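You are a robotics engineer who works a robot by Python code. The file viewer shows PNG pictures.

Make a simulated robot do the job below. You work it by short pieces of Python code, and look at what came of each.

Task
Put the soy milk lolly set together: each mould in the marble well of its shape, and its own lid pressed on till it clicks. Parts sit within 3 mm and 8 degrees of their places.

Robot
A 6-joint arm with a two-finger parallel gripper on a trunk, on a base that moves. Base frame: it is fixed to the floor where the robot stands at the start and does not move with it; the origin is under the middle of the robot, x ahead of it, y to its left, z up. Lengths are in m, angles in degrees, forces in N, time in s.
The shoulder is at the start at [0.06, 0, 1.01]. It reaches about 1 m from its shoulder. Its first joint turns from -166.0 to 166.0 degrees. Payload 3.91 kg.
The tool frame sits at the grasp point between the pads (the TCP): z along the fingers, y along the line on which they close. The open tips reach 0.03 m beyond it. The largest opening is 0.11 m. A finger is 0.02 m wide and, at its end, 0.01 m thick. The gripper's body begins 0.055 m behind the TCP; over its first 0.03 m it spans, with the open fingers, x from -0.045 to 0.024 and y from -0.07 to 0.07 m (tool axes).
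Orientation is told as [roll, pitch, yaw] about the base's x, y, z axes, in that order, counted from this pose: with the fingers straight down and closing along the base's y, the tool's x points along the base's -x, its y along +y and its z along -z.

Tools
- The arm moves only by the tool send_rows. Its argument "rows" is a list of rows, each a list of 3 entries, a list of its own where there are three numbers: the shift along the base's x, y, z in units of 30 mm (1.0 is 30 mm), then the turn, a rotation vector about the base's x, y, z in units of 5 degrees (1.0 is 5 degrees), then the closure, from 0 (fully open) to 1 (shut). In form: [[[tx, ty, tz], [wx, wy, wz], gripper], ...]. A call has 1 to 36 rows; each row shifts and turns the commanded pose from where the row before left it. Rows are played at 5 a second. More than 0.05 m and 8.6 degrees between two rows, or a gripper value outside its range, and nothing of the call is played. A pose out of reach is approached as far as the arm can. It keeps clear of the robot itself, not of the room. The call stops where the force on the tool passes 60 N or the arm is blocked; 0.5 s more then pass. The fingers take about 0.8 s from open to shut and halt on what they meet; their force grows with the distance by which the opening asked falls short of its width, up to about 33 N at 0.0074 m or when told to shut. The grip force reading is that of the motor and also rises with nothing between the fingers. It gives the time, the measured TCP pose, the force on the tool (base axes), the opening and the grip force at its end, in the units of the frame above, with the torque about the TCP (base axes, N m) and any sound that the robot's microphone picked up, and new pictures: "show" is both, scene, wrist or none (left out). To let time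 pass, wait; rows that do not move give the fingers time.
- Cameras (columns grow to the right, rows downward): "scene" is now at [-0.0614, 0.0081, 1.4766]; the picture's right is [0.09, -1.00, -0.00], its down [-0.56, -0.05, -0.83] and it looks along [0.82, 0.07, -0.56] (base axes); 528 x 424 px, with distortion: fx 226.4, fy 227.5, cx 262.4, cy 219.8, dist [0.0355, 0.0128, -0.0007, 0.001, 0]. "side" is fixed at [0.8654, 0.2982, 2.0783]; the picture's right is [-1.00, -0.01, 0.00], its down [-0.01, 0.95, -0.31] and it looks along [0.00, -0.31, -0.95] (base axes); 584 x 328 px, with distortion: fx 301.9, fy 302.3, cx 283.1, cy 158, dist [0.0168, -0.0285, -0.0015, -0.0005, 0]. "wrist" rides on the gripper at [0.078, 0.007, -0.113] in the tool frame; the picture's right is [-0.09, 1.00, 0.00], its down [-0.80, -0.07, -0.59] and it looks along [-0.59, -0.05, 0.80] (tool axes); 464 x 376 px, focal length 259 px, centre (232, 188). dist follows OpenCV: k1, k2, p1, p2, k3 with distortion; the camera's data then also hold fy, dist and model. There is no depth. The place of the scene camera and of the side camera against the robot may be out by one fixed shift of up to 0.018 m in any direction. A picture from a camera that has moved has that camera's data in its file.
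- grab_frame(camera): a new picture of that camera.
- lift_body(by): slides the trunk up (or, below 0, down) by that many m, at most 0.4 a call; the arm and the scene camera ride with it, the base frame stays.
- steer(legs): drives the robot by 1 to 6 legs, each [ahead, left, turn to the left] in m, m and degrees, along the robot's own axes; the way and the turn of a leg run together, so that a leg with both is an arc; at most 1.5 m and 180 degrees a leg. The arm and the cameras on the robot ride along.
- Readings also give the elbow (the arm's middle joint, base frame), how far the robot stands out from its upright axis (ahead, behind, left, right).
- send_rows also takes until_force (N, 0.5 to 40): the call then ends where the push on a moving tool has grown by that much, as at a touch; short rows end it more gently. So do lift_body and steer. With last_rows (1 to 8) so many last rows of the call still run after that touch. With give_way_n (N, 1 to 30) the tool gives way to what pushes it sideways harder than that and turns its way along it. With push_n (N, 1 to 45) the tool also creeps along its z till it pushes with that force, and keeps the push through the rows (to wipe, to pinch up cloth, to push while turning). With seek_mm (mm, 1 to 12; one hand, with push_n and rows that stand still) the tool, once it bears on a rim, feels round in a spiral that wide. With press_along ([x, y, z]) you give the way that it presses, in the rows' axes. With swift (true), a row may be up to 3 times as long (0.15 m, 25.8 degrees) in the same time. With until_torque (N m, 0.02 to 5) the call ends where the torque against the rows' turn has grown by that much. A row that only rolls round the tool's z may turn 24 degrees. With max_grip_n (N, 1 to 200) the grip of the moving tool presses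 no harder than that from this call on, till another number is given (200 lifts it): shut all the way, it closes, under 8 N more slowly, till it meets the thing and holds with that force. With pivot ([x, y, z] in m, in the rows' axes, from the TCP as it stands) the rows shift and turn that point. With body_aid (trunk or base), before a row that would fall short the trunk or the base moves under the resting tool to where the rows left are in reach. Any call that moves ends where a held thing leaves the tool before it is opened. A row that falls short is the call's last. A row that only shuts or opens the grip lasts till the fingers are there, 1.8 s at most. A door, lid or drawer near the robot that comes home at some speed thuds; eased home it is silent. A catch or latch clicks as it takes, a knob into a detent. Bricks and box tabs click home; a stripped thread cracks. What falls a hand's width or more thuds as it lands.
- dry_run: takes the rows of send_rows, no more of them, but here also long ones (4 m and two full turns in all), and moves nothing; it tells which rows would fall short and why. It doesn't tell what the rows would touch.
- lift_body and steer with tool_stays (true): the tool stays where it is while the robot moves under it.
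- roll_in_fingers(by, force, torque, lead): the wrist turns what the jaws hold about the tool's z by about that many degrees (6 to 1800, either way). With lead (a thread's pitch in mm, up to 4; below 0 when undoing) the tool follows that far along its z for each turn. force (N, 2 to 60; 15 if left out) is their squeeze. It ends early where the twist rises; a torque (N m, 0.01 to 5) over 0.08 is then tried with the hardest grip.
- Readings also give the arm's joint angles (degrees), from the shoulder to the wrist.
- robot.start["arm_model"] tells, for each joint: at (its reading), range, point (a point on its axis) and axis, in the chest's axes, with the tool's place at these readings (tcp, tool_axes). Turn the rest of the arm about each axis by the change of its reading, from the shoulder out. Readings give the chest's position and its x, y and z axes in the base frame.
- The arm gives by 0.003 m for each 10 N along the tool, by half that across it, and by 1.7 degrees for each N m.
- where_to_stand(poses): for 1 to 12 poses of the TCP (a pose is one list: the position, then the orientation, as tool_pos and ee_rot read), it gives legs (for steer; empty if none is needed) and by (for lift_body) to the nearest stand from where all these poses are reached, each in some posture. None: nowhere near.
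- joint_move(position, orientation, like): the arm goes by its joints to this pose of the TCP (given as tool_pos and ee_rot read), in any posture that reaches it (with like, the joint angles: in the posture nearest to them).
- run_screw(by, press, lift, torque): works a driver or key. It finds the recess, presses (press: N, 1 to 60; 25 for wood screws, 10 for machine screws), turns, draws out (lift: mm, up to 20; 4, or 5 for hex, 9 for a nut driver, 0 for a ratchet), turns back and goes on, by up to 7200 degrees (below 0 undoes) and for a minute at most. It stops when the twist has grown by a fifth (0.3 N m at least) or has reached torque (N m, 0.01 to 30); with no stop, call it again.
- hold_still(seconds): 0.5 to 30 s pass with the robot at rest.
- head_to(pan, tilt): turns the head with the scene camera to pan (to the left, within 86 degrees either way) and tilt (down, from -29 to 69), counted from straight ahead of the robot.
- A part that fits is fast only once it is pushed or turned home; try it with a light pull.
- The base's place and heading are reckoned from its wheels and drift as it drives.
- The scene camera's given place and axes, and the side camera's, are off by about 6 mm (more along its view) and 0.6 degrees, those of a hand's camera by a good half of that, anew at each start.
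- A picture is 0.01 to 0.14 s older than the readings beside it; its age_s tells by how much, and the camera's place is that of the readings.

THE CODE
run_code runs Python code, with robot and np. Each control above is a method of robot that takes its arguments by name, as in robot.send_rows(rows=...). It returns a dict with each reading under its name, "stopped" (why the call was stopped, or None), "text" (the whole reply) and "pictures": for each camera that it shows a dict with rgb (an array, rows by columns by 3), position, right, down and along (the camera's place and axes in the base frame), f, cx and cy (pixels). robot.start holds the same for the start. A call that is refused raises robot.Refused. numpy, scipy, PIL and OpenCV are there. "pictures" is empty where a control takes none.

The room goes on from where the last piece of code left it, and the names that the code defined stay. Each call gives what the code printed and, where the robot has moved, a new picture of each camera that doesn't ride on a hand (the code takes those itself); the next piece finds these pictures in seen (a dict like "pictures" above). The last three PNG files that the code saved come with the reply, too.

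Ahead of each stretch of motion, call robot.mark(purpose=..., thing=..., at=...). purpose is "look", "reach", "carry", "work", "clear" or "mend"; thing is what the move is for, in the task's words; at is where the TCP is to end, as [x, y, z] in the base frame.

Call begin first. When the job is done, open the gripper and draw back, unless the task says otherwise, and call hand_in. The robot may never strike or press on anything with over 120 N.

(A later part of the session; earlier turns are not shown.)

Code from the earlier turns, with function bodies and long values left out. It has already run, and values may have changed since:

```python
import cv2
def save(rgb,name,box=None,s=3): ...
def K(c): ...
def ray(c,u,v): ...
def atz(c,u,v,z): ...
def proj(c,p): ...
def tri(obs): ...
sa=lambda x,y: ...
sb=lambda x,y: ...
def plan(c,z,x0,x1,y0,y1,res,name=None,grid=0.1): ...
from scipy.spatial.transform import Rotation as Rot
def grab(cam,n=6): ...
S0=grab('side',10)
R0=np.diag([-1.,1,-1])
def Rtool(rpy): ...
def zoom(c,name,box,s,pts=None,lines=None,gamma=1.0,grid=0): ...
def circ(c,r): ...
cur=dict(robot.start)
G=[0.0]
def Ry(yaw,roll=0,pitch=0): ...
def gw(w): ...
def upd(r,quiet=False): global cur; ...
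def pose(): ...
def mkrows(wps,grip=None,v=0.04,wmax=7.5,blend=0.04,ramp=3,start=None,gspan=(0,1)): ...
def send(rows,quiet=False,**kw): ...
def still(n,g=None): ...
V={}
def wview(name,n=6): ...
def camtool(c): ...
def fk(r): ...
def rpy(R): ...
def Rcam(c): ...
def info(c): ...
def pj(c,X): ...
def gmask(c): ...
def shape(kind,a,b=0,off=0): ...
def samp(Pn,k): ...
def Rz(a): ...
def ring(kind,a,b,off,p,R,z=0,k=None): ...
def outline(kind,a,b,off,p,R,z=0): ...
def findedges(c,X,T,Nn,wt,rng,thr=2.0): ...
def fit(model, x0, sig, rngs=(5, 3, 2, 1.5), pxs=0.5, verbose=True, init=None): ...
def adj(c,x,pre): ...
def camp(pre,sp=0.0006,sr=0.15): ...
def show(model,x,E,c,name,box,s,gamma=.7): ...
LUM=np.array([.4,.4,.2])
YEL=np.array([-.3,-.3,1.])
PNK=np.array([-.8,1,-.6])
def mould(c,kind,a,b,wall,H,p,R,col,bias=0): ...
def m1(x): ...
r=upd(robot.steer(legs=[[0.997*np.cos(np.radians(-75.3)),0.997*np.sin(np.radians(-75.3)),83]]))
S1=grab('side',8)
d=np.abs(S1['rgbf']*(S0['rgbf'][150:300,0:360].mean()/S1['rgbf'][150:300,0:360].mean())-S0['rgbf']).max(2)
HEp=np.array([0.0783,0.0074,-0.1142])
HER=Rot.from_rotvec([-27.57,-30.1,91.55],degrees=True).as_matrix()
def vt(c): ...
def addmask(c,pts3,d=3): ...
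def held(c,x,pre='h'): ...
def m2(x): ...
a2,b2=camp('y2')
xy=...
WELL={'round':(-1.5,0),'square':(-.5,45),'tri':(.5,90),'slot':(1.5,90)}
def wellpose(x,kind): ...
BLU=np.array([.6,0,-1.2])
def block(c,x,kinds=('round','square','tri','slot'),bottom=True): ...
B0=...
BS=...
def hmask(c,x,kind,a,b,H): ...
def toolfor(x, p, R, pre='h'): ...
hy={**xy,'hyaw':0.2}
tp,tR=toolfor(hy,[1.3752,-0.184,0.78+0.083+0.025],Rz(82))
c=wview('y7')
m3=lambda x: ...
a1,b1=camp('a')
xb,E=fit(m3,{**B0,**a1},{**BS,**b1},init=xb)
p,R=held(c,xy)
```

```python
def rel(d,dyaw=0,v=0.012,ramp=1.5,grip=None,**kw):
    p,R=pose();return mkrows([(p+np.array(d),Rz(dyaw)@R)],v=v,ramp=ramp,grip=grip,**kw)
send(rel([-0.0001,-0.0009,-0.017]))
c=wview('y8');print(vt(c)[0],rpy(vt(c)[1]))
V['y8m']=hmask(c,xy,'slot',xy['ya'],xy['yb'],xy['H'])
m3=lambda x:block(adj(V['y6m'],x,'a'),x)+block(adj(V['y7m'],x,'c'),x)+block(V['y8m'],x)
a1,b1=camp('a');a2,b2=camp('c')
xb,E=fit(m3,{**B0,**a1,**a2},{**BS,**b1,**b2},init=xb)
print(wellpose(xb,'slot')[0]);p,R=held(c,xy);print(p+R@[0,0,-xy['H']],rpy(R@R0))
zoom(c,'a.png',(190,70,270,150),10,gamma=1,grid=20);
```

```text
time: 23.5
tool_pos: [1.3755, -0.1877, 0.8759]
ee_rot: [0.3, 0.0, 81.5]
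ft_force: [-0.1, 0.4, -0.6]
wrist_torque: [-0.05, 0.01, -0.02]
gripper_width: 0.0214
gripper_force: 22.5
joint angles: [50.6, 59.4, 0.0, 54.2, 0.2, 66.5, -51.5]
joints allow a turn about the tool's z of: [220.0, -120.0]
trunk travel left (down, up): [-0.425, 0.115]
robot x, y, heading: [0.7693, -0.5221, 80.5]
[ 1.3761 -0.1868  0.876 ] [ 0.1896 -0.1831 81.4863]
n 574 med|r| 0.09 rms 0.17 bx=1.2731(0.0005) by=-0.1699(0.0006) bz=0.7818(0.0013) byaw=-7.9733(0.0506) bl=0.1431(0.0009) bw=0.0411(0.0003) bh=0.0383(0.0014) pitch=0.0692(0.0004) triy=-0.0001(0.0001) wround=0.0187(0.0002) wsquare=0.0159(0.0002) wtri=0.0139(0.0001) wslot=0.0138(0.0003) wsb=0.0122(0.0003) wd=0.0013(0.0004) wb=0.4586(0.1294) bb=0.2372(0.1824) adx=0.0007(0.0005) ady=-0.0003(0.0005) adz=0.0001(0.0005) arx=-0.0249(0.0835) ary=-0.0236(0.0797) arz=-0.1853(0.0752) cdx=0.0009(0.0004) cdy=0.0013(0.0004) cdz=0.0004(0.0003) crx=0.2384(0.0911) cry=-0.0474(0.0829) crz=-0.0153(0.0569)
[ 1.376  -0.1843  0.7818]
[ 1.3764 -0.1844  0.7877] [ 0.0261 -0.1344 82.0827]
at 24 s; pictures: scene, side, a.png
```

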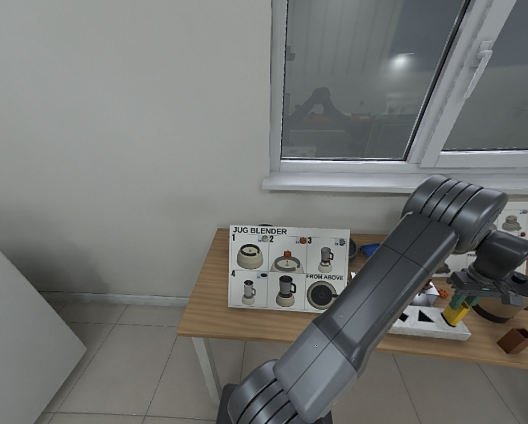

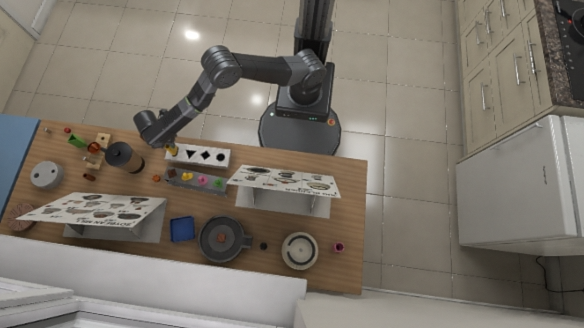

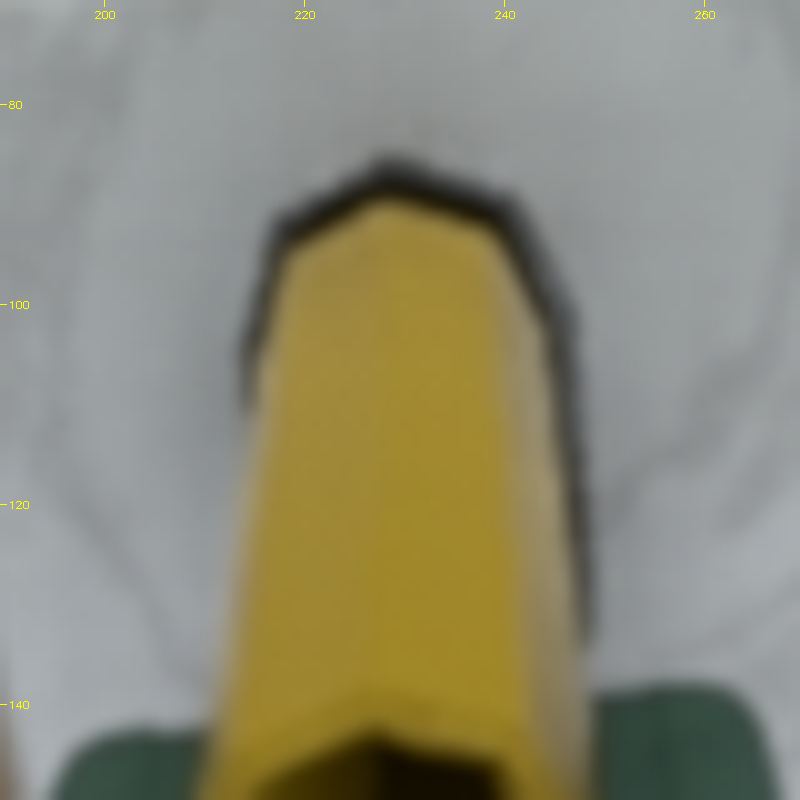

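```python
def down(d,step=0.004,first=(0,0)):
    n=int(np.ceil(abs(d)/step));rows=[[[0,0,-d/n/.03],[0,0,0],G[0]] for i in range(n)]
    rows[0][0][0]=first[0]/.03;rows[0][0][1]=first[1]/.03;return rows
send(down(0.046,0.004,(-0.0003,0)),until_force=5)
c=wview('y9');p,R=held(c,xy);print(p+R@[0,0,-xy['H']],rpy(R@R0))
zoom(c,'a.png',(0,0,464,240),3.3,gamma=.8,grid=20,lines=[pj(c,outline('slot',xy['ya'],xy['yb'],0,p,R))]);
```

```text
time: 26.3
tool_pos: [1.3746, -0.1882, 0.841]
ee_rot: [0.3, -0.1, 81.5]
ft_force: [-0.1, 2.0, 0.3]
wrist_torque: [0.09, 0.01, 0.01]
gripper_width: 0.0214
gripper_force: 22.5
joint angles: [50.6, 62.0, 0.0, 55.1, 0.3, 62.9, -51.6]
joints allow a turn about the tool's z of: [220.0, -120.0]
trunk travel left (down, up): [-0.425, 0.115]
robot x, y, heading: [0.7693, -0.5221, 80.5]
stopped in row 11: the force on the tool changed by as much as was asked; the commanded pose now lies on the row's line, as far along as the tool got
[ 1.3741 -0.1849  0.7526] [-0.021  -0.2418 82.1745]
at 26 s; pictures: scene, side, a.png
```

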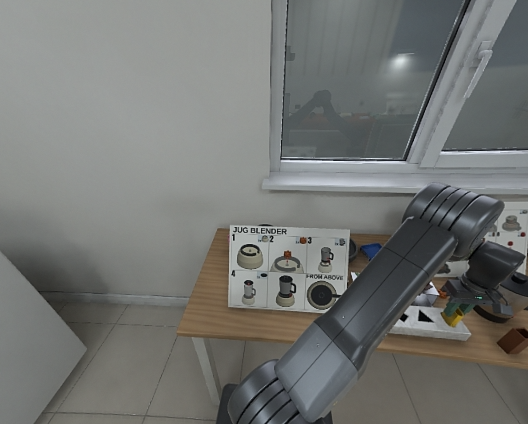

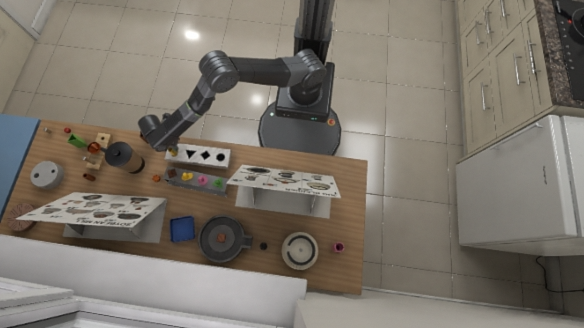

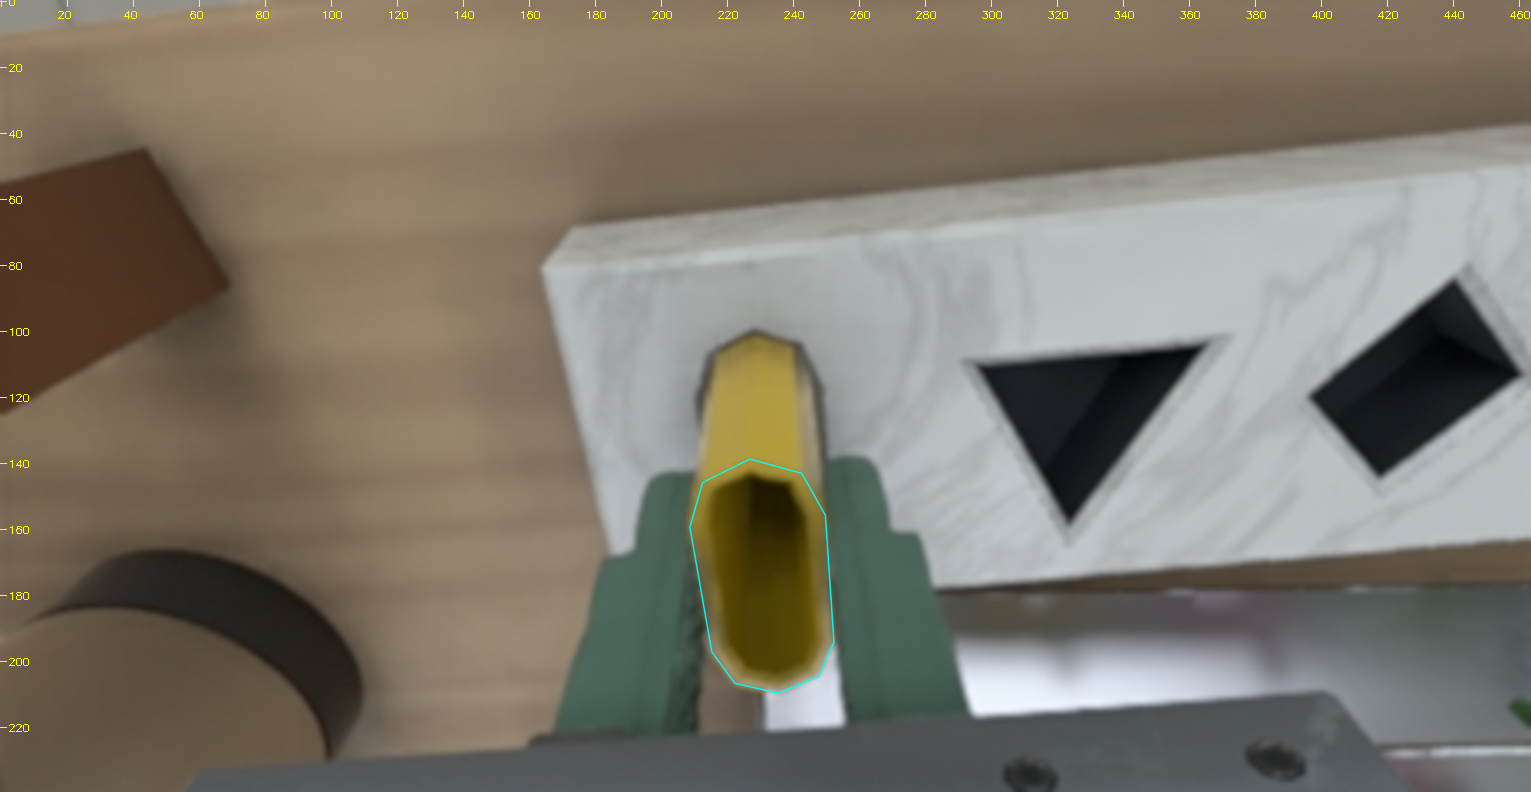

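```python
V['y9m']=hmask(c,xy,'slot',xy['ya'],xy['yb'],0.055)
K3=('round','square','tri')
m3=lambda x:block(adj(V['y6m'],x,'a'),x,K3)+block(adj(V['y7m'],x,'c'),x,K3)+block(adj(V['y8m'],x,'d'),x,K3)+block(V['y9m'],x,K3)
def camps(pres,sp=0.0012,sr=0.12):
    A={};B={}
    for k in pres:a,b=camp(k,sp,sr);A.update(a);B.update(b);B[k+'dz']=sp*.6
    return A,B
a1,b1=camps('acd')
xb,E=fit(m3,{**B0,**a1},{**BS,**b1},init=xb)
pw,Rw=wellpose(xb,'square');cor=outline('square',xb['wsquare'],0,0,pw,Rw);q=cor[np.argmin(cor[:,1])]
for d in(0.002,0.025,0.03,0.035,0.04):print(d,pj(c,q-[0,0,d]))
zoom(c,'a.png',(390,70,464,150),10,gamma=.4,grid=10)
def cent(cam,box):
    im=cam['rgbf'][box[1]:box[3],box[0]:box[2]].mean(2);w=np.clip(150-im,0,None);Y,X=np.mgrid[box[1]:box[3],box[0]:box[2]];return (w*X).sum()/w.sum(),(w*Y).sum()/w.sum()
s_r=atz(S0,*cent(S0,(214,151,227,163)),.782);s_s=atz(S0,*cent(S0,(170,144,180,158)),.782)
ang=np.degrees(np.arctan2(*(s_s-s_r)[1::-1]));print(s_r,s_s,ang,wellpose(xb,'round')[0],wellpose(xb,'slot')[0])
def s2o(p): return Rz(xb['byaw']-ang)@(np.array(p)-(s_r+s_s)/2)+[xb['bx'],xb['by'],0.782]
for n,p in[('pink',atz(S0,339,246.6,.825)),('signtop',atz(S0,*sa(1363,390),1.0)),('signtop2',atz(S0,*sa(906,334),1.0)),('sill',[0.7909,0.3683,1.03])]:print(n,s2o(p))
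C1=grab('scene',6);zoom(C1,'b.png',(210,200,370,330),7,grid=10)
print(atz(C1,229.5,226,1.0),atz(C1,349.5,230.5,1.0))
```

```text
n 685 med|r| 0.07 rms 0.12 bx=1.2711(0.0005) by=-0.1708(0.0005) bz=0.7810(0.0010) byaw=-7.8892(0.0500) bl=0.1433(0.0008) bw=0.0413(0.0003) bh=0.0369(0.0013) pitch=0.0692(0.0004) triy=-0.0000(0.0001) wround=0.0187(0.0002) wsquare=0.0159(0.0001) wtri=0.0139(0.0001) wslot=0.0115(0.0010) wsb=0.0126(0.0005) wd=0.0009(0.0004) wb=0.4281(0.1144) bb=0.2520(0.1698) adx=-0.0003(0.0006) ady=-0.0006(0.0007) adz=-0.0002(0.0006) arx=-0.0678(0.0959) ary=0.0289(0.0859) arz=0.0755(0.0781) cdx=-0.0005(0.0004) cdy=0.0013(0.0004) cdz=0.0003(0.0003) crx=0.0500(0.0956) cry=0.0538(0.0881) crz=0.0715(0.0618) ddx=-0.0016(0.0004) ddy=-0.0006(0.0004) ddz=-0.0003(0.0003) drx=-0.0459(0.0958) dry=0.0729(0.0912) drz=0.0771(0.0635)
0.002 [[439.3753  82.5647]]
0.025 [[418.8246  73.957 ]]
0.03 [[414.882   72.3056]]
0.035 [[411.1015  70.7222]]
0.04 [[407.4732  69.2025]]
[ 1.1521 -0.1254  0.782 ] [ 1.3597 -0.152   0.782 ] -7.2813211706202905 [ 1.1682 -0.1565  0.781 ] [ 1.374 -0.185  0.781]
pink [0.6624 0.236  0.825 ]
signtop [0.6779 0.07   1.    ]
signtop2 [1.0922 0.0163 1.    ]
sill [0.8115 0.3411 1.03  ]
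[0.6788 0.0922 1.    ] [1.0975 0.033  1.    ]
at 26 s; pictures: a.png, b.png
```

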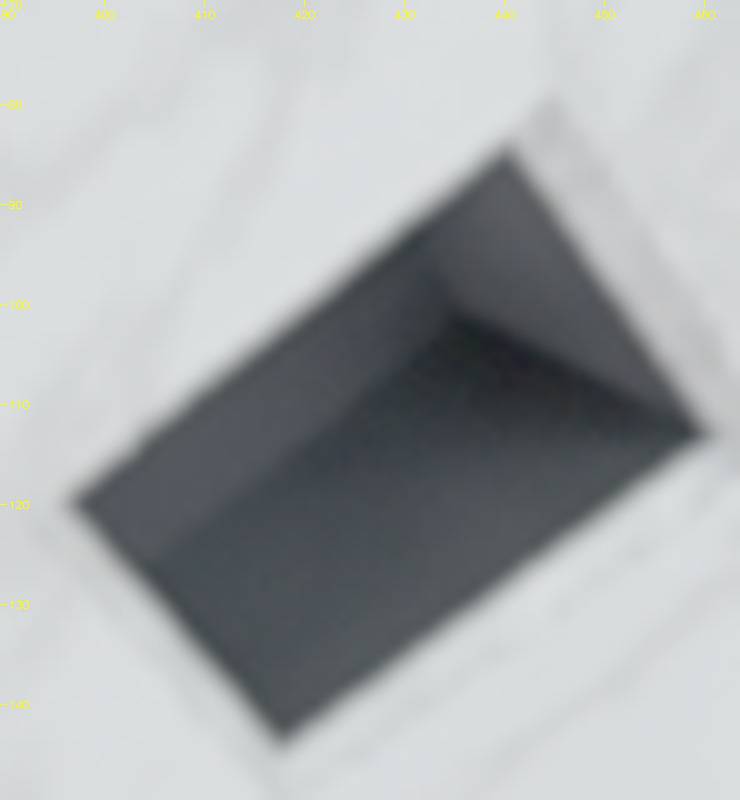

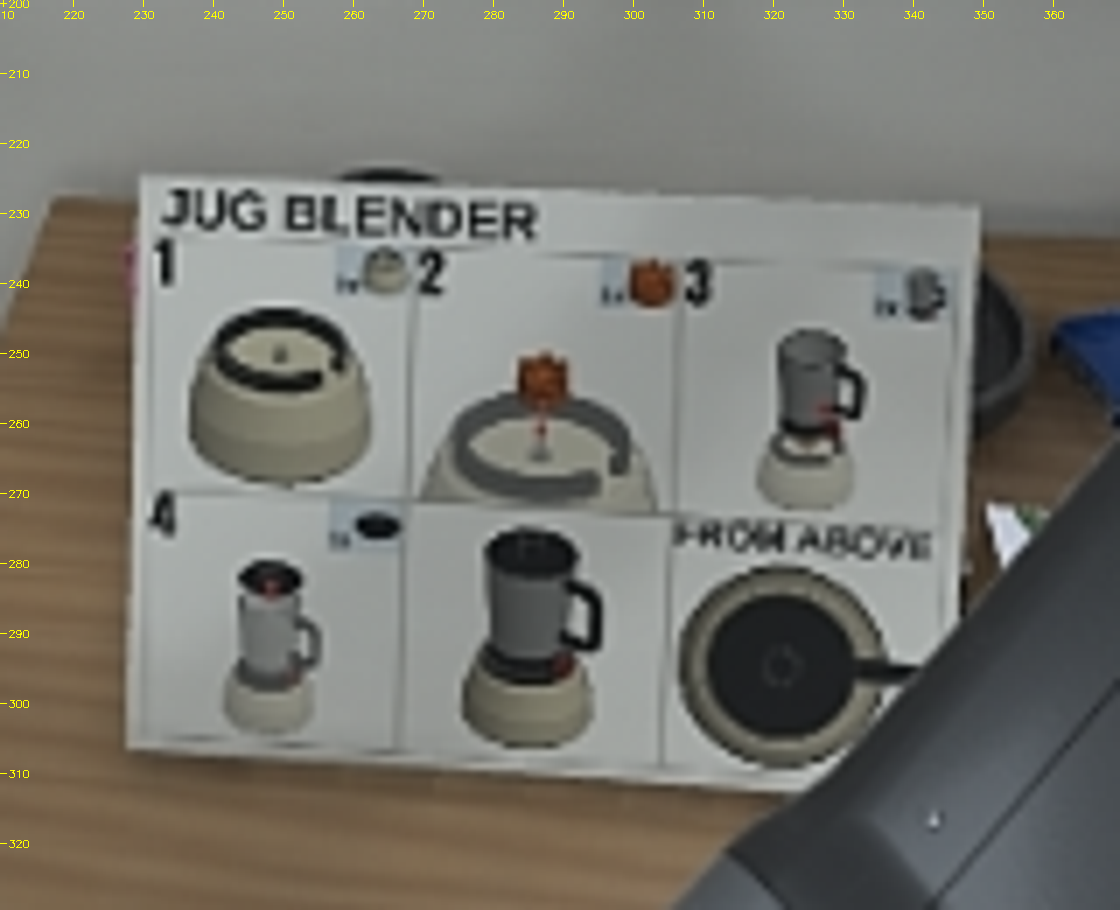

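```python
from scipy.spatial import cKDTree
def boxpts(lo,hi,h=0.008):
    ax=[np.linspace(a,b,max(2,int((b-a)/h)+2)) for a,b in zip(lo,hi)];g=np.stack(np.meshgrid(*ax),-1).reshape(-1,3)
    return g[(np.isclose(g,lo)|np.isclose(g,hi)).any(1)]
def cylpts(a,b,r,h=0.008):
    a=np.array(a,float);b=np.array(b,float);d=b-a;L=np.linalg.norm(d);d/=L;e=np.cross(d,[.3,.9,.1]);e/=np.linalg.norm(e);f=np.cross(d,e)
    t=np.linspace(0,2*np.pi,max(8,int(2*np.pi*r/h)));rg=np.outer(np.cos(t),e)+np.outer(np.sin(t),f)
    return np.vstack([a+d*s+r*rg for s in np.linspace(0,L,int(L/h)+2)]+[q+k*r*rg for q in(a,b) for k in(.3,.65)])
def quad(a,b,c_,d,h=0.006):
    s=np.linspace(0,1,int(np.linalg.norm(b-a)/h))[:,None,None];t=np.linspace(0,1,int(np.linalg.norm(d-a)/h))[None,:,None]
    return ((a*(1-s)+b*s)*(1-t)+(d*(1-s)+c_*s)*t).reshape(-1,3)
def handpts(p,R,w,hold=None,base=None,zs=None):
    parts={'fing':np.vstack([boxpts([-.011,w/2,0.005],[.011,w/2+.012,.03],.004),boxpts([-.011,-w/2-.012,0.005],[.011,-w/2,.03],.004),boxpts([-.014,w/2,-.055],[.014,w/2+.022,.01],.004),boxpts([-.014,-w/2-.022,-.055],[.014,-w/2,.01],.004)]),'body':boxpts([-.045,-.07,-.11],[.024,.07,-.055]),'wrist':cylpts([0,0,-.11],[0,0,-.25],.045),'cam':boxpts([.055,-.02,-.15],[.105,.035,-.095])}
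    if hold:parts['held']=cylpts([0,0,0],[0,0,hold[1]],hold[0],.004)
    parts={k:v@R.T+p for k,v in parts.items()}
    bx,by,h=base or cur['robot x, y, heading'];sh=np.array([bx+.06*np.cos(np.radians(h)),by+.06*np.sin(np.radians(h)),zs or cur['chest position'][2]])
    wc=p+R@[0,0,-.205];d=wc-sh;D=np.hypot(d[0],d[1]);a=np.arctan2(d[1],d[0])+np.arcsin(.065/D);rr=np.sqrt(D*D-.065**2);u=np.array([np.cos(a),np.sin(a),0])
    dd=np.hypot(rr,d[2]);el=np.arccos(np.clip((dd*dd+.3635**2-.433**2)/(2*dd*.3635),-1,1))-np.arctan2(d[2],rr)-np.radians(7.9)
    w0=sh+u*rr+[0,0,d[2]];ax=-u*np.cos(el)+np.array([0,0,np.sin(el)])
    parts['fore']=cylpts(w0-.04*ax,w0+.36*ax,.045,.012)
    return parts
def obstacles():
    f=lambda px,z:s2o(atz(S0,*sa(*px),z))
    O={'sign1':quad(f((1363,390),1.005),f((906,334),1.005),f((969,259),.742),f((1333,305),.742)),
       'sign2':quad(f((527,510),1.01),f((66,476),1.01),f((296,369),.742),f((666,394),.742))}
    j=f((461,207),.917);O['jug']=cylpts([j[0],j[1],.74],[j[0],j[1],.92],.055)
    q=s2o([0.7909,0.3683,1.03]);u=Rz(xb['byaw']+.2)@[1.,0,0];v=Rz(xb['byaw']+.2)@[0,1.,0]
    O['sill']=quad(q,q+u,q+u+v*.1,q+v*.1,.01)
    j=f((1203,601),.84);O['blbase']=cylpts([j[0],j[1],.74],[j[0],j[1],.85],.075)
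    return O
def clear(rows,w,hold=None,O=None,start=None,**kw):
    O=O or obstacles();T={k:cKDTree(v) for k,v in O.items()};p,R=start or pose();best={}
    for i,r_ in enumerate(rows):
        for h in range(2):
            p=p+np.array(r_[0])*.015;R=Rot.from_rotvec(np.array(r_[1])*2.5,degrees=True).as_matrix()@R
            for pn,pp in handpts(p,R,w,hold,**kw).items():
                for k,t in T.items():
                    d=t.query(pp,distance_upper_bound=.12)[0].min()
                    if d<best.get(k,(9,))[0]:best[k]=(round(float(d),3),pn,i)
    return best
rows=still(2,gw(0.045));G0=G[0];G[0]=gw(0.045);p,R=pose()
rows2=mkrows([(p+[0,0,.085],82),([1.12,-0.05,1.07],82),([0.70,0.21,1.09],82),([0.662,0.225,0.91],82)],grip=gw(0.065),blend=[0.04,0.1,0.09],gspan=(.2,.5));G[0]=G0
print(len(rows2),clear(rows2+[[[0,.012/.03,-.081/.03],[0,0,0],.4]],0.065));print(robot.dry_run(rows=rows2+[[[0,.015/.03,-.081/.03],[0,0,0],.4]])['text'])
```

```text
29 {'jug': (0.062, 'body', 1), 'sign1': (0.04, 'fing', 13), 'sill': (0.106, 'body', 25), 'blbase': (0.025, 'fing', 29)}
every row is in reach
at 26 s; pictures: scene, side
```

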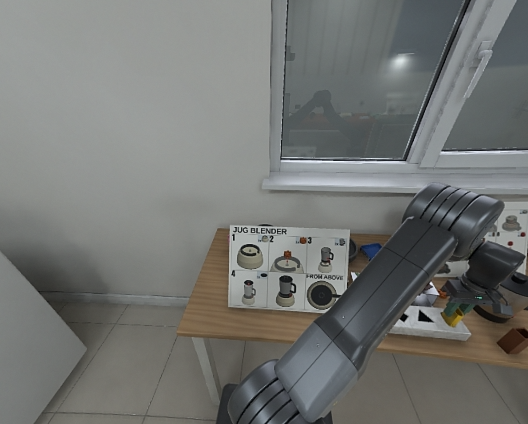

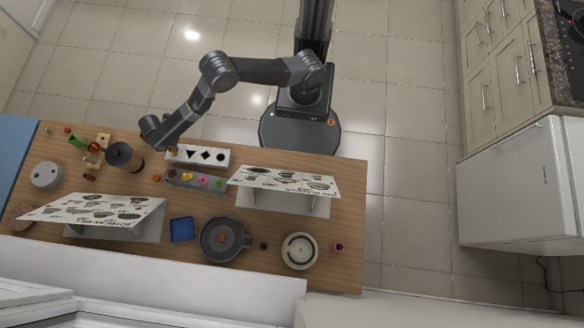

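```python
p,R=pose()
robot.mark(purpose='clear',thing='yellow oblong mould',at=(p+[0,0,.06]).tolist())
send(still(1,gw(0.05)),quiet=True);print(cur['gripper_width']);assert cur['gripper_width']>0.04
c=wview('y10')
robot.mark(purpose='reach',thing='pink round mould',at=[0.662,0.238,0.829])
rows2=mkrows([(p+[0,0,.085],82),([1.13,-0.06,1.075],82),([0.70,0.21,1.09],82),([0.662,0.230,0.90],82)],grip=gw(0.062),blend=[0.04,0.1,0.09],gspan=(.2,.3))
send(rows2)
c=wview('p1');zoom(c,'a.png',(0,0,464,240),3.3,gamma=.7,grid=20);zoom(V['y10'],'b.png',(140,60,340,230),4,gamma=.8,grid=20);
```

```text
0.0503
time: 33.9
tool_pos: [0.6614, 0.2302, 0.8991]
ee_rot: [-0.1, 0.0, 82.4]
ft_force: [0.5, -0.5, -0.6]
wrist_torque: [-0.01, 0.02, -0.03]
gripper_width: 0.0624
gripper_force: 0.0
joint angles: [-24.0, 63.1, 0.0, 42.3, -0.1, 74.6, 22.4]
joints allow a turn about the tool's z of: [150.0, -190.0]
trunk travel left (down, up): [-0.425, 0.115]
robot x, y, heading: [0.7693, -0.5221, 80.5]
at 34 s; pictures: scene, side, a.png, b.png
```

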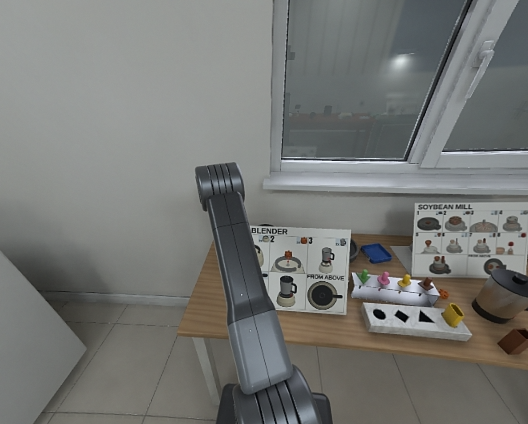

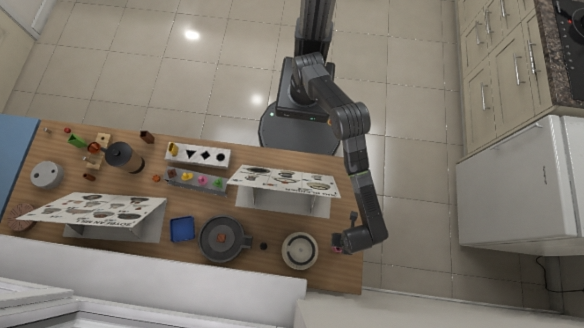

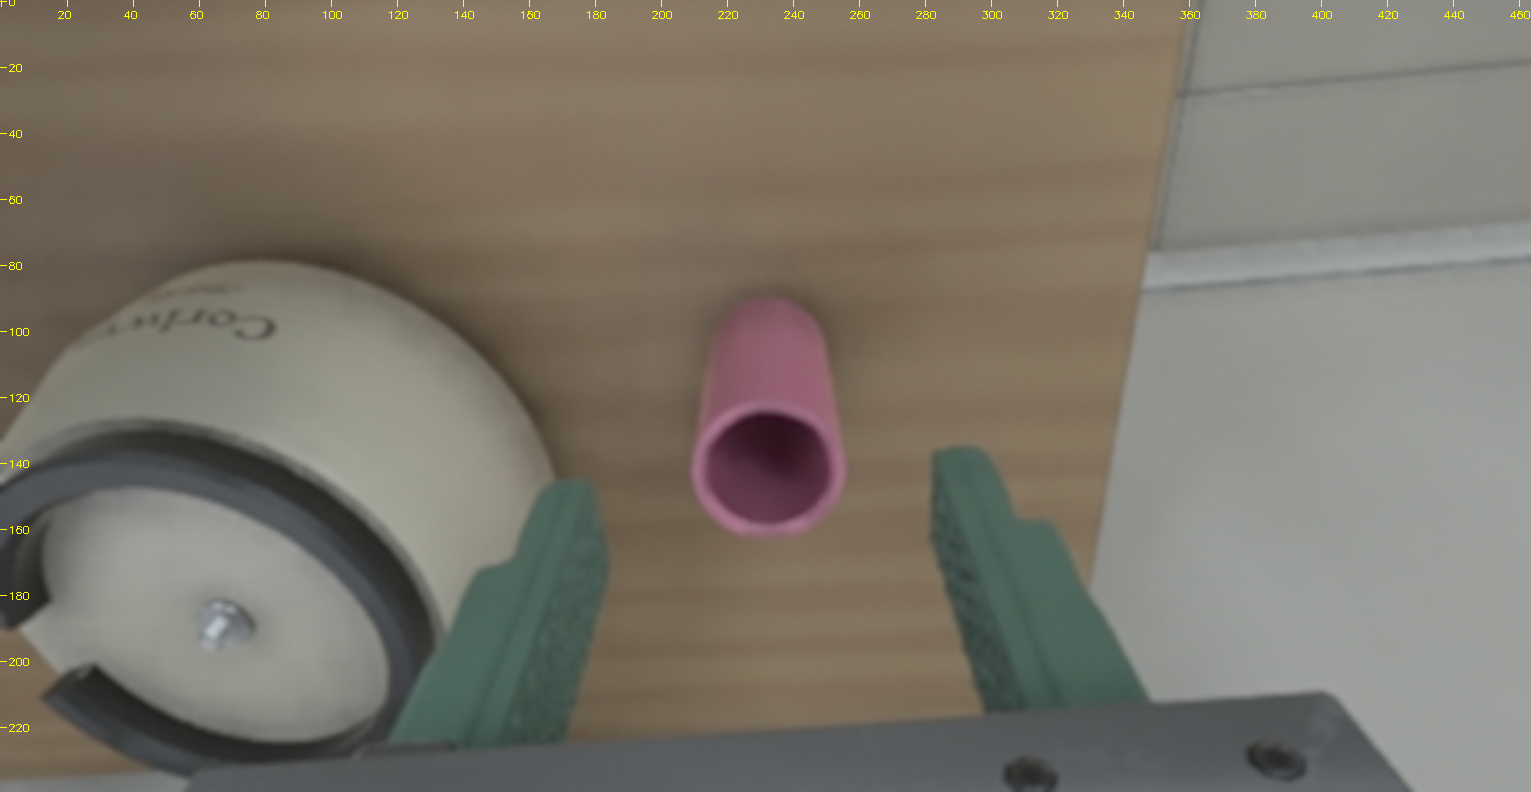

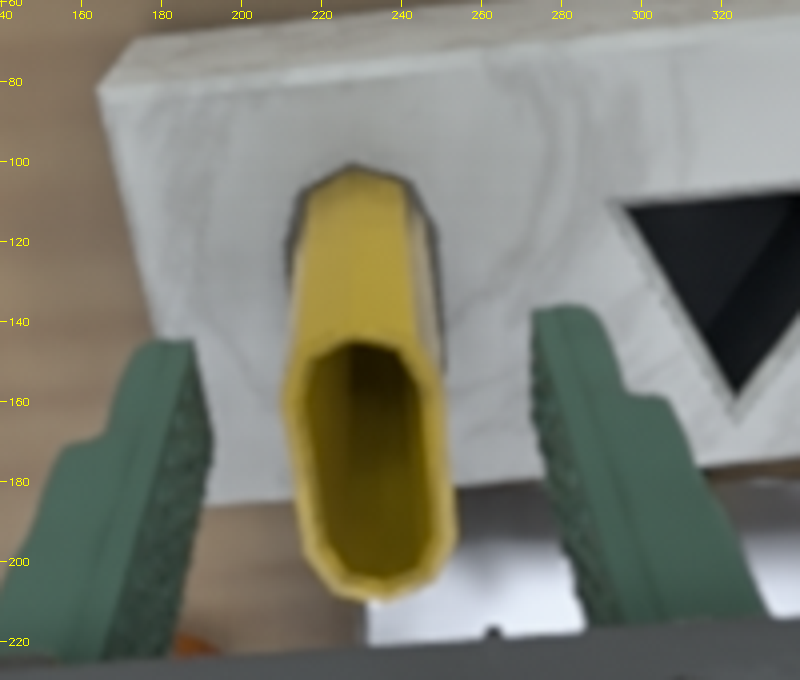

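```python
def mouldE(c,kind,a,b,H,p,R,col,bottom=True,bias=.6):
    o=[(c,ring(kind,a,b,0,p,R),-LUM,'front',bias),(c,ring(kind,a,b,0,p,R),col,'back',0)]
    if bottom:o.append((c,ring(kind,a,b,0,p,R,-H),col,'front',0))
    return o
P3=lambda x,pre='':np.array([x[pre+'x'],x[pre+'y'],x[pre+'z']])
q=atz(c,232,141,.824)
m=lambda x:mouldE(c,'round',.0184,0,.0832,P3(x),np.eye(3),PNK-LUM*.3)
xp,E=fit(m,dict(x=q[0],y=q[1],z=.824),dict(x=.01,y=.01,z=.001))
show(m,xp,E,c,'a.png',(190,80,280,170),6)
C2=grab('scene',12);zoom(C2,'b.png',(340,255,528,360),8,grid=10)
```

```text
n 64 med|r| 0.09 rms 0.25 x=0.6638(0.0001) y=0.2456(0.0002) z=0.8238(0.0005)
at 34 s; pictures: a.png, b.png
```

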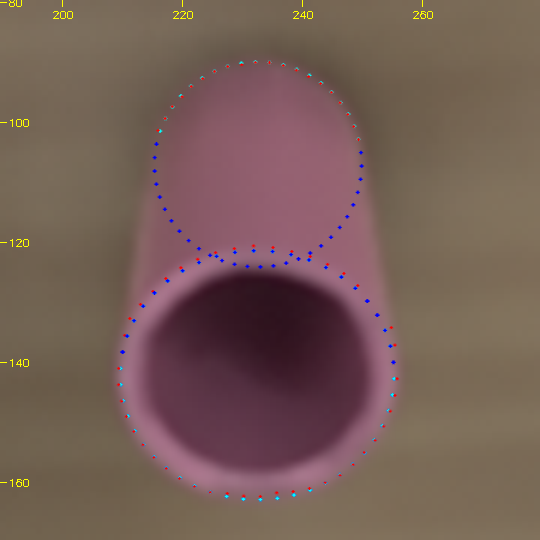

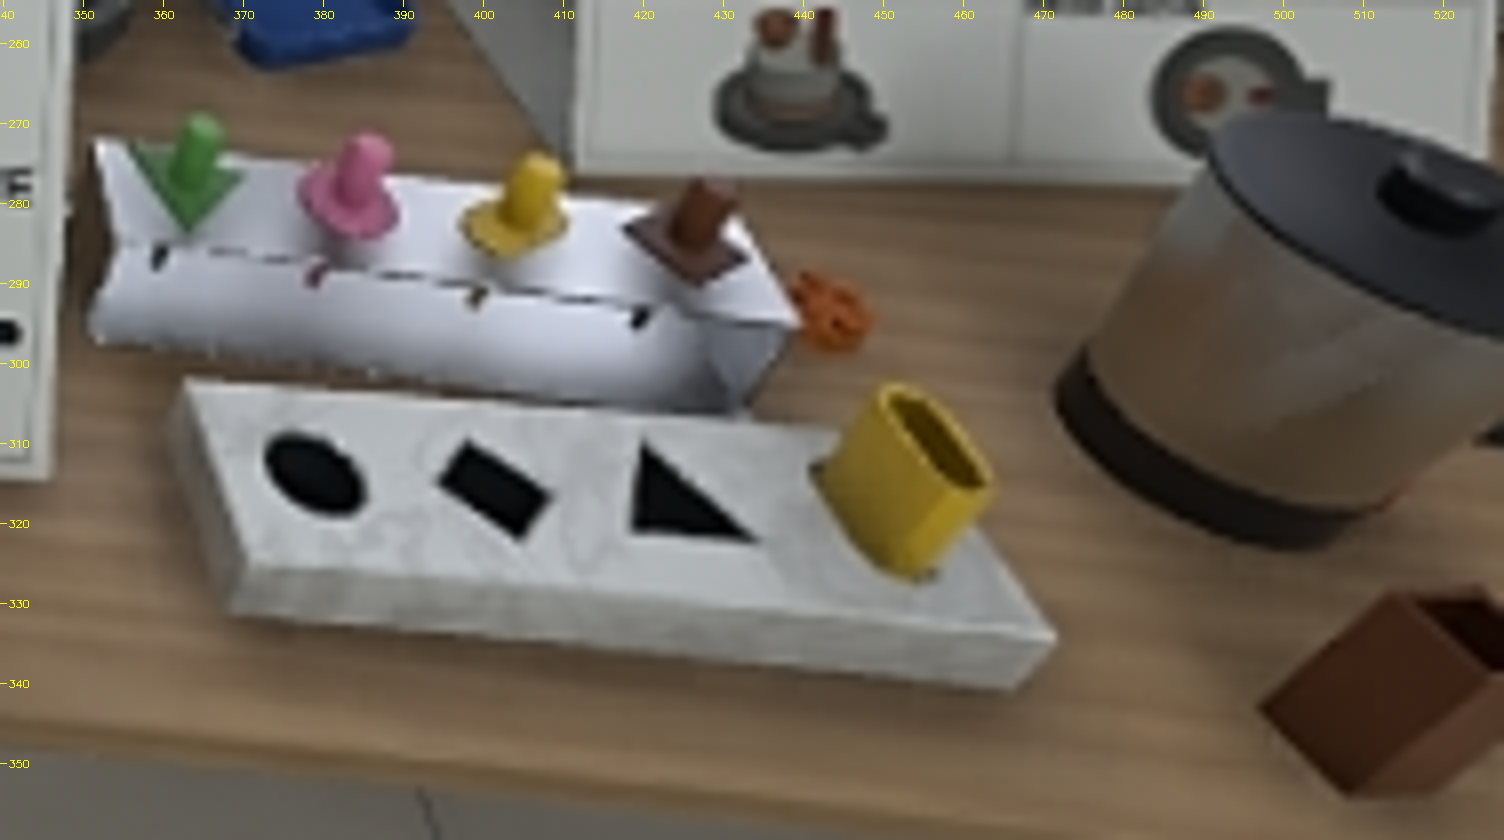

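```python
H0=dict(hx=.001,hy=0,hz=-.005,hyaw=0,hrx=0,hry=0)
tp,tR=toolfor(H0,P3(xp),Rz(82))
rows=mkrows([(tp+[0,0,.035],tR),(tp,tR)],start=vt(c),v=0.022,blend=0.02,ramp=2)
print(clear(rows,0.062),robot.dry_run(rows=rows)['text'])
robot.mark(purpose='reach',thing='pink round mould',at=tp.tolist())
send(rows)
c=wview('p2')
m=lambda x:mouldE(c,'round',.0184,0,.0832,*held(c,x),PNK-LUM*.3)
HS=dict(hx=.005,hy=.005,hz=.002,hrx=.5,hry=.5)
hp,E=fit(m,H0,HS);show(m,hp,E,c,'a.png',(140,70,340,230),5)
```

```text
{'blbase': (0.024, 'fing', 4), 'sill': (0.107, 'body', 1), 'sign1': (0.046, 'fore', 4)} every row is in reach
time: 35.3
tool_pos: [0.6649, 0.2435, 0.8308]
ee_rot: [-0.3, 0.0, 81.9]
ft_force: [-0.2, 0.1, 0.3]
wrist_torque: [-0.01, -0.04, -0.03]
gripper_width: 0.0624
gripper_force: 0.1
joint angles: [-23.5, 69.9, 0.0, 39.9, -0.2, 70.2, 22.3]
joints allow a turn about the tool's z of: [150.0, -190.0]
trunk travel left (down, up): [-0.425, 0.115]
robot x, y, heading: [0.7693, -0.5221, 80.5]
n 1 med|r| 0.01 rms 0.00 hx=0.0008(0.0050) hy=-0.0024(0.0006) hz=-0.0049(0.0020) hrx=-0.0015(0.5000) hry=0.0001(0.5000)
at 35 s; pictures: scene, side, a.png
```

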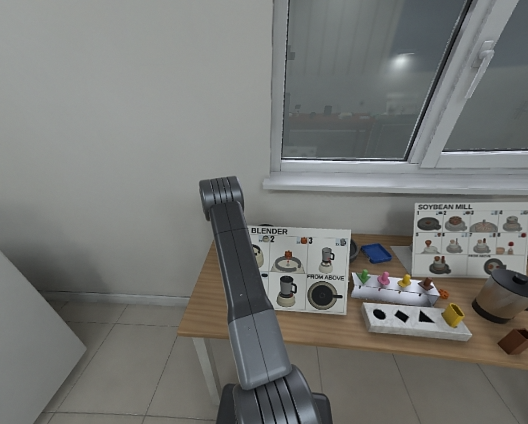

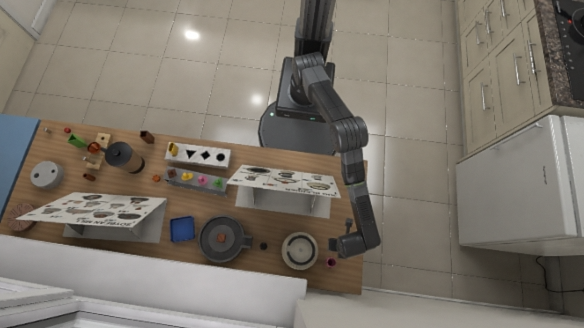

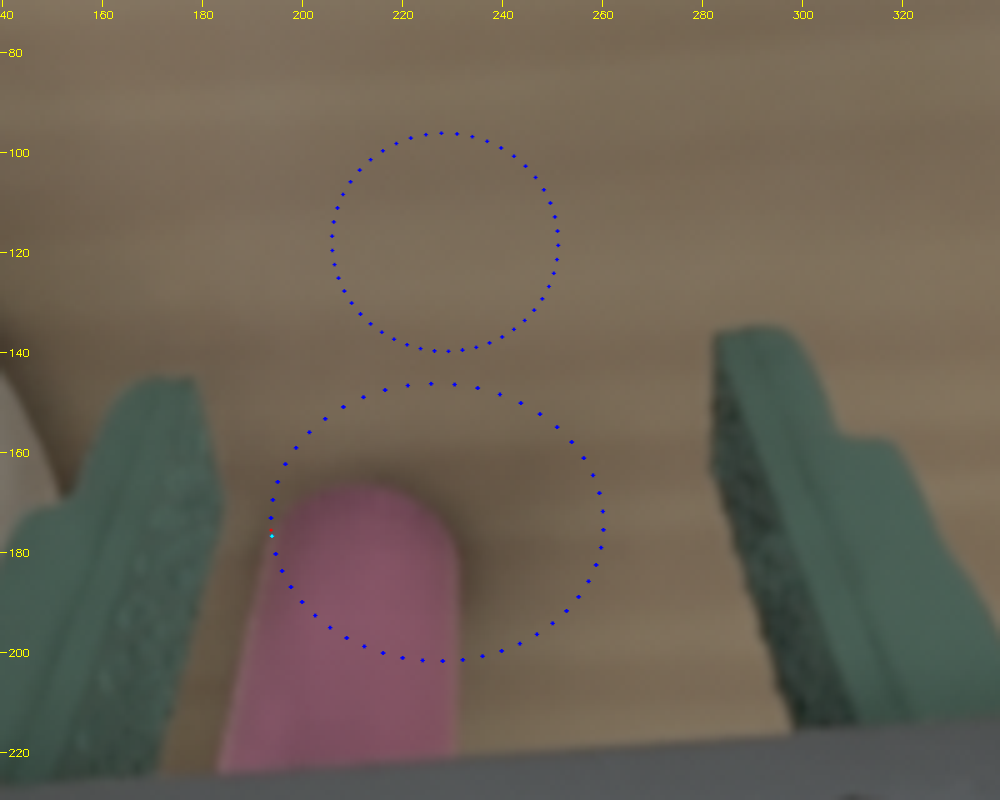

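```python
c=wview('p2b')
q=atz(c,213,166,.7406)+Rz(82)@[.0184,0,0];print(q)
m=lambda x:mouldE(c,'round',.0184,0,.0832,P3(x),np.eye(3),PNK-LUM*.3)
xp2,E=fit(m,dict(x=q[0],y=q[1],z=.824),dict(x=.01,y=.01,z=.001))
show(m,xp2,E,c,'a.png',(0,0,464,240),3.3)
S2=grab('side',8);zoom(S2,'b.png',(270,215,390,310),10,grid=10)
d=np.abs(S2['rgbf']*(S0['rgbf'][150:300,0:300].mean()/S2['rgbf'][150:300,0:300].mean())-S0['rgbf']).max(2)
save(np.clip(d*5,0,255).astype(np.uint8),'c.png',(0,90,400,310),3.5)
print('table back edge',atz(V['p1'],60,234,.741),'sill',s2o([0.7909,0.3683,1.03]),'corner',s2o(atz(S0,*sa(1444,777),.741)))
```

```text
[0.6949 0.3049 0.7406]
n 21 med|r| 0.09 rms 0.12 x=0.6985(0.0003) y=0.3048(0.0006) z=0.8242(0.0010)
table back edge [0.9598 0.3766 0.741 ] sill [0.8115 0.3411 1.03  ] corner [0.571  0.4183 0.741 ]
at 35 s; pictures: a.png, b.png, c.png
```

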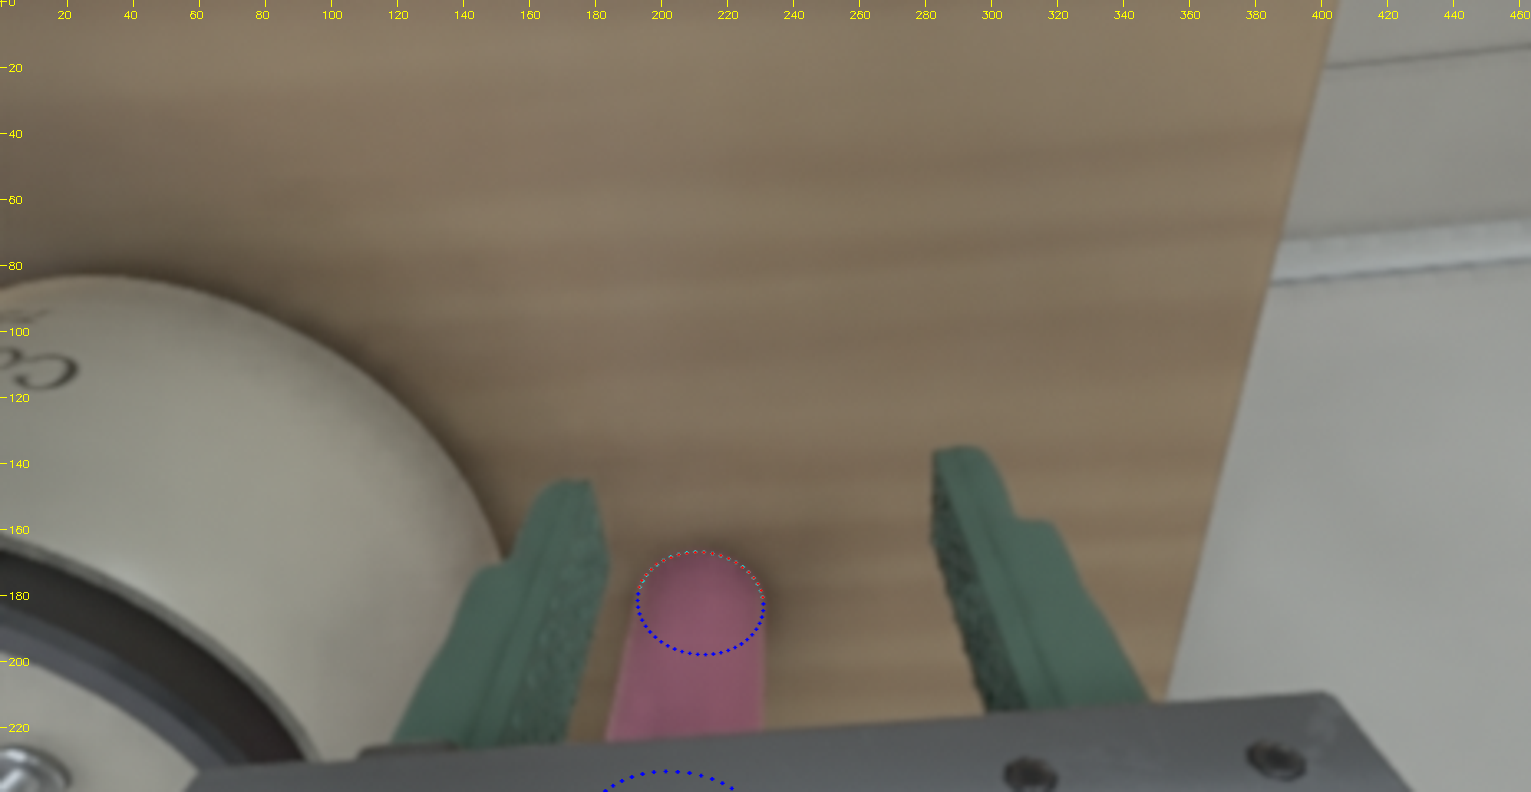

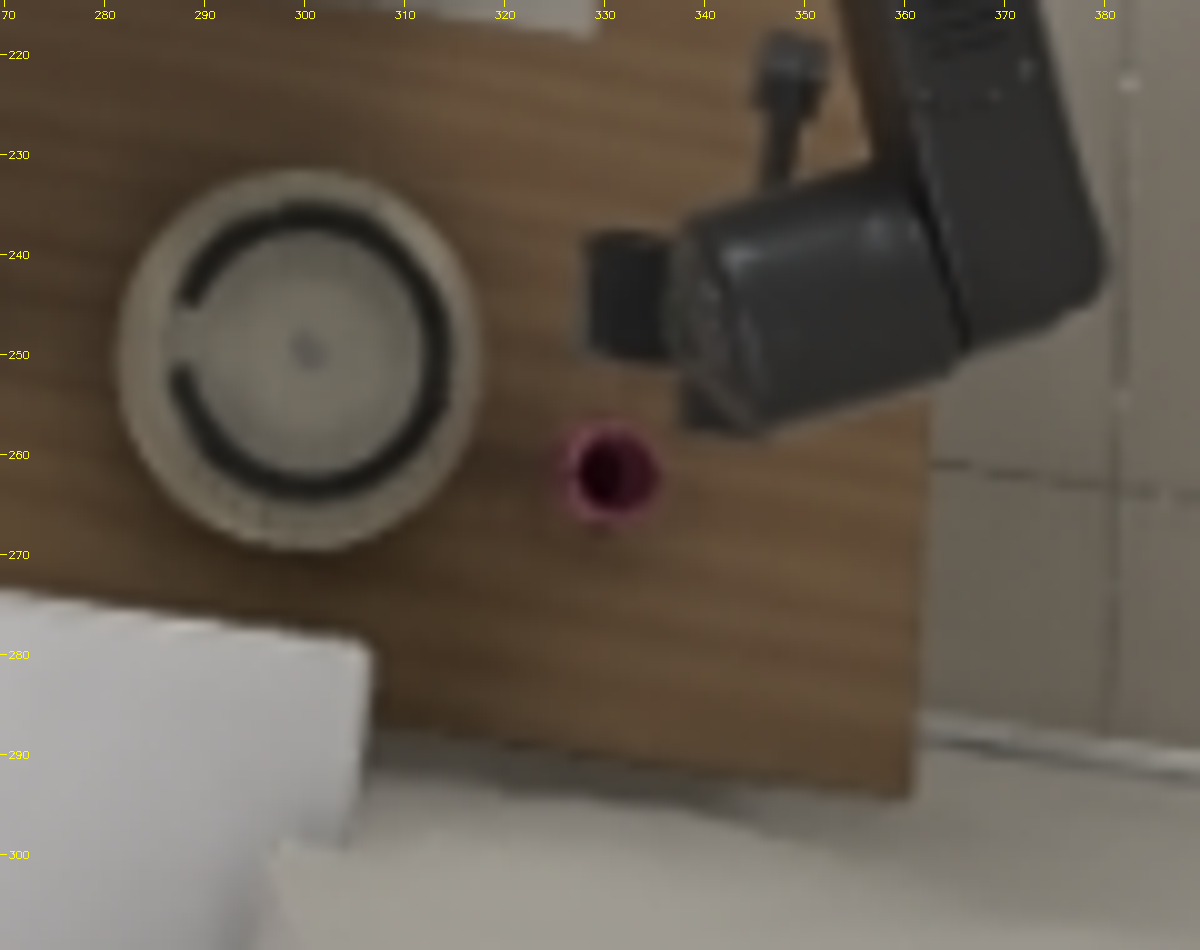

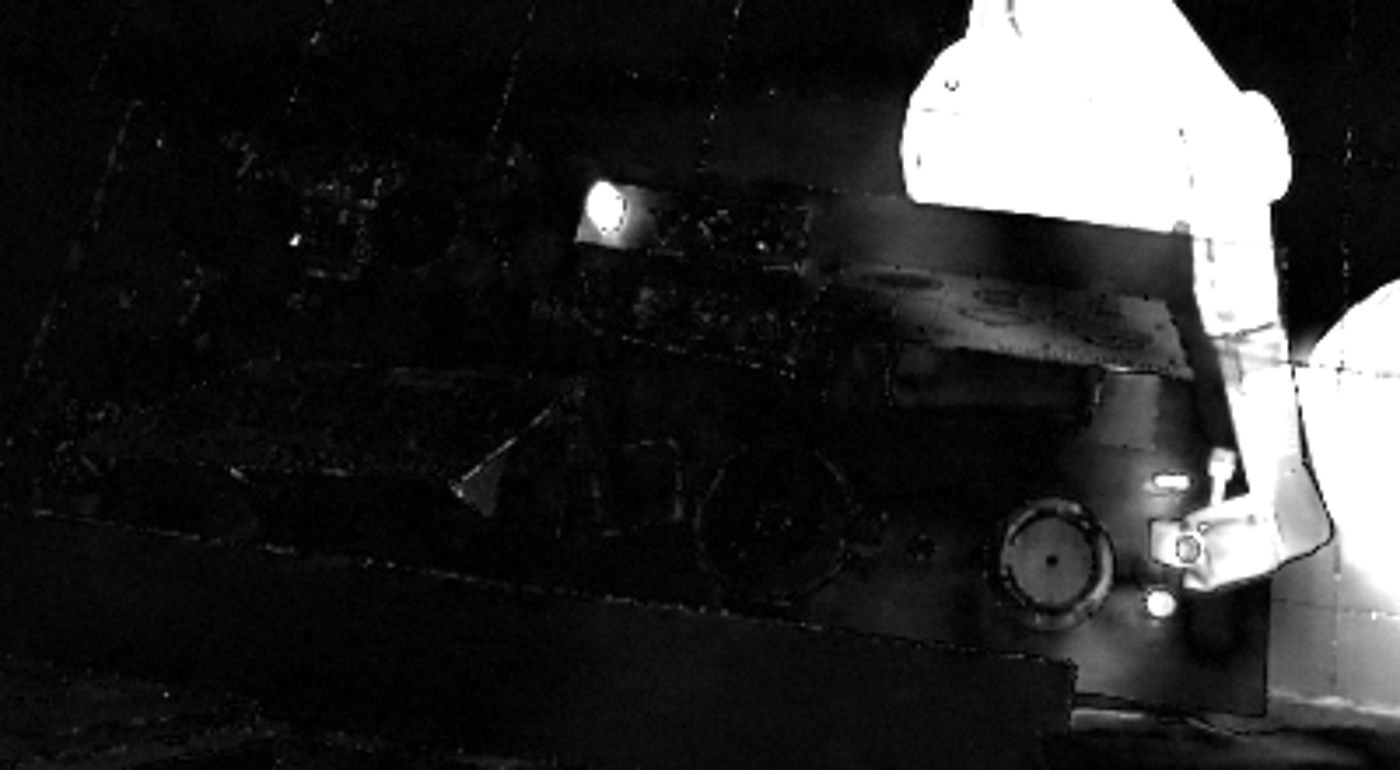

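```python
O=obstacles();j=s2o(atz(S0,300.2,249.7,.85))+[0.001,0.008,0];print(j)
O['blbase']=np.vstack([cylpts([j[0],j[1],z],[j[0],j[1],z+.01],r,.004) for z,r in[(.78,.073),(.79,.071),(.80,.069),(.81,.066),(.82,.063),(.83,.06),(.84,.058)]])
O['sign1']=O['sign1']+[0,0.008,0]
tp,tR=toolfor(H0,P3(xp2),Rz(86))
fw=Rz(86)@[1.,0,0]
rows=mkrows([(tp-fw*.04,tR),(tp,tR)],start=vt(c),v=0.018,blend=0.015,ramp=2)
for zs in(1.01,1.08,1.12):print(zs,clear(rows,0.058,O=O,zs=zs))
print(robot.dry_run(rows=rows)['text']);print(robot.dry_run(rows=rows+[[[0,0,-.11/.03],[0,0,0],.4]])['text'])
```

```text
[0.8196 0.2555 0.85  ]
1.01 {'blbase': (0.007, 'fing', 3), 'sign1': (0.013, 'fore', 5), 'sill': (0.074, 'wrist', 5)}
1.08 {'blbase': (0.007, 'fing', 3), 'sign1': (0.03, 'fore', 5), 'sill': (0.074, 'wrist', 5)}
1.12 {'blbase': (0.007, 'fing', 3), 'sign1': (0.037, 'fore', 5), 'sill': (0.074, 'wrist', 5)}
every row is in reach
every row is in reach
at 35 s; pictures: scene, side
```

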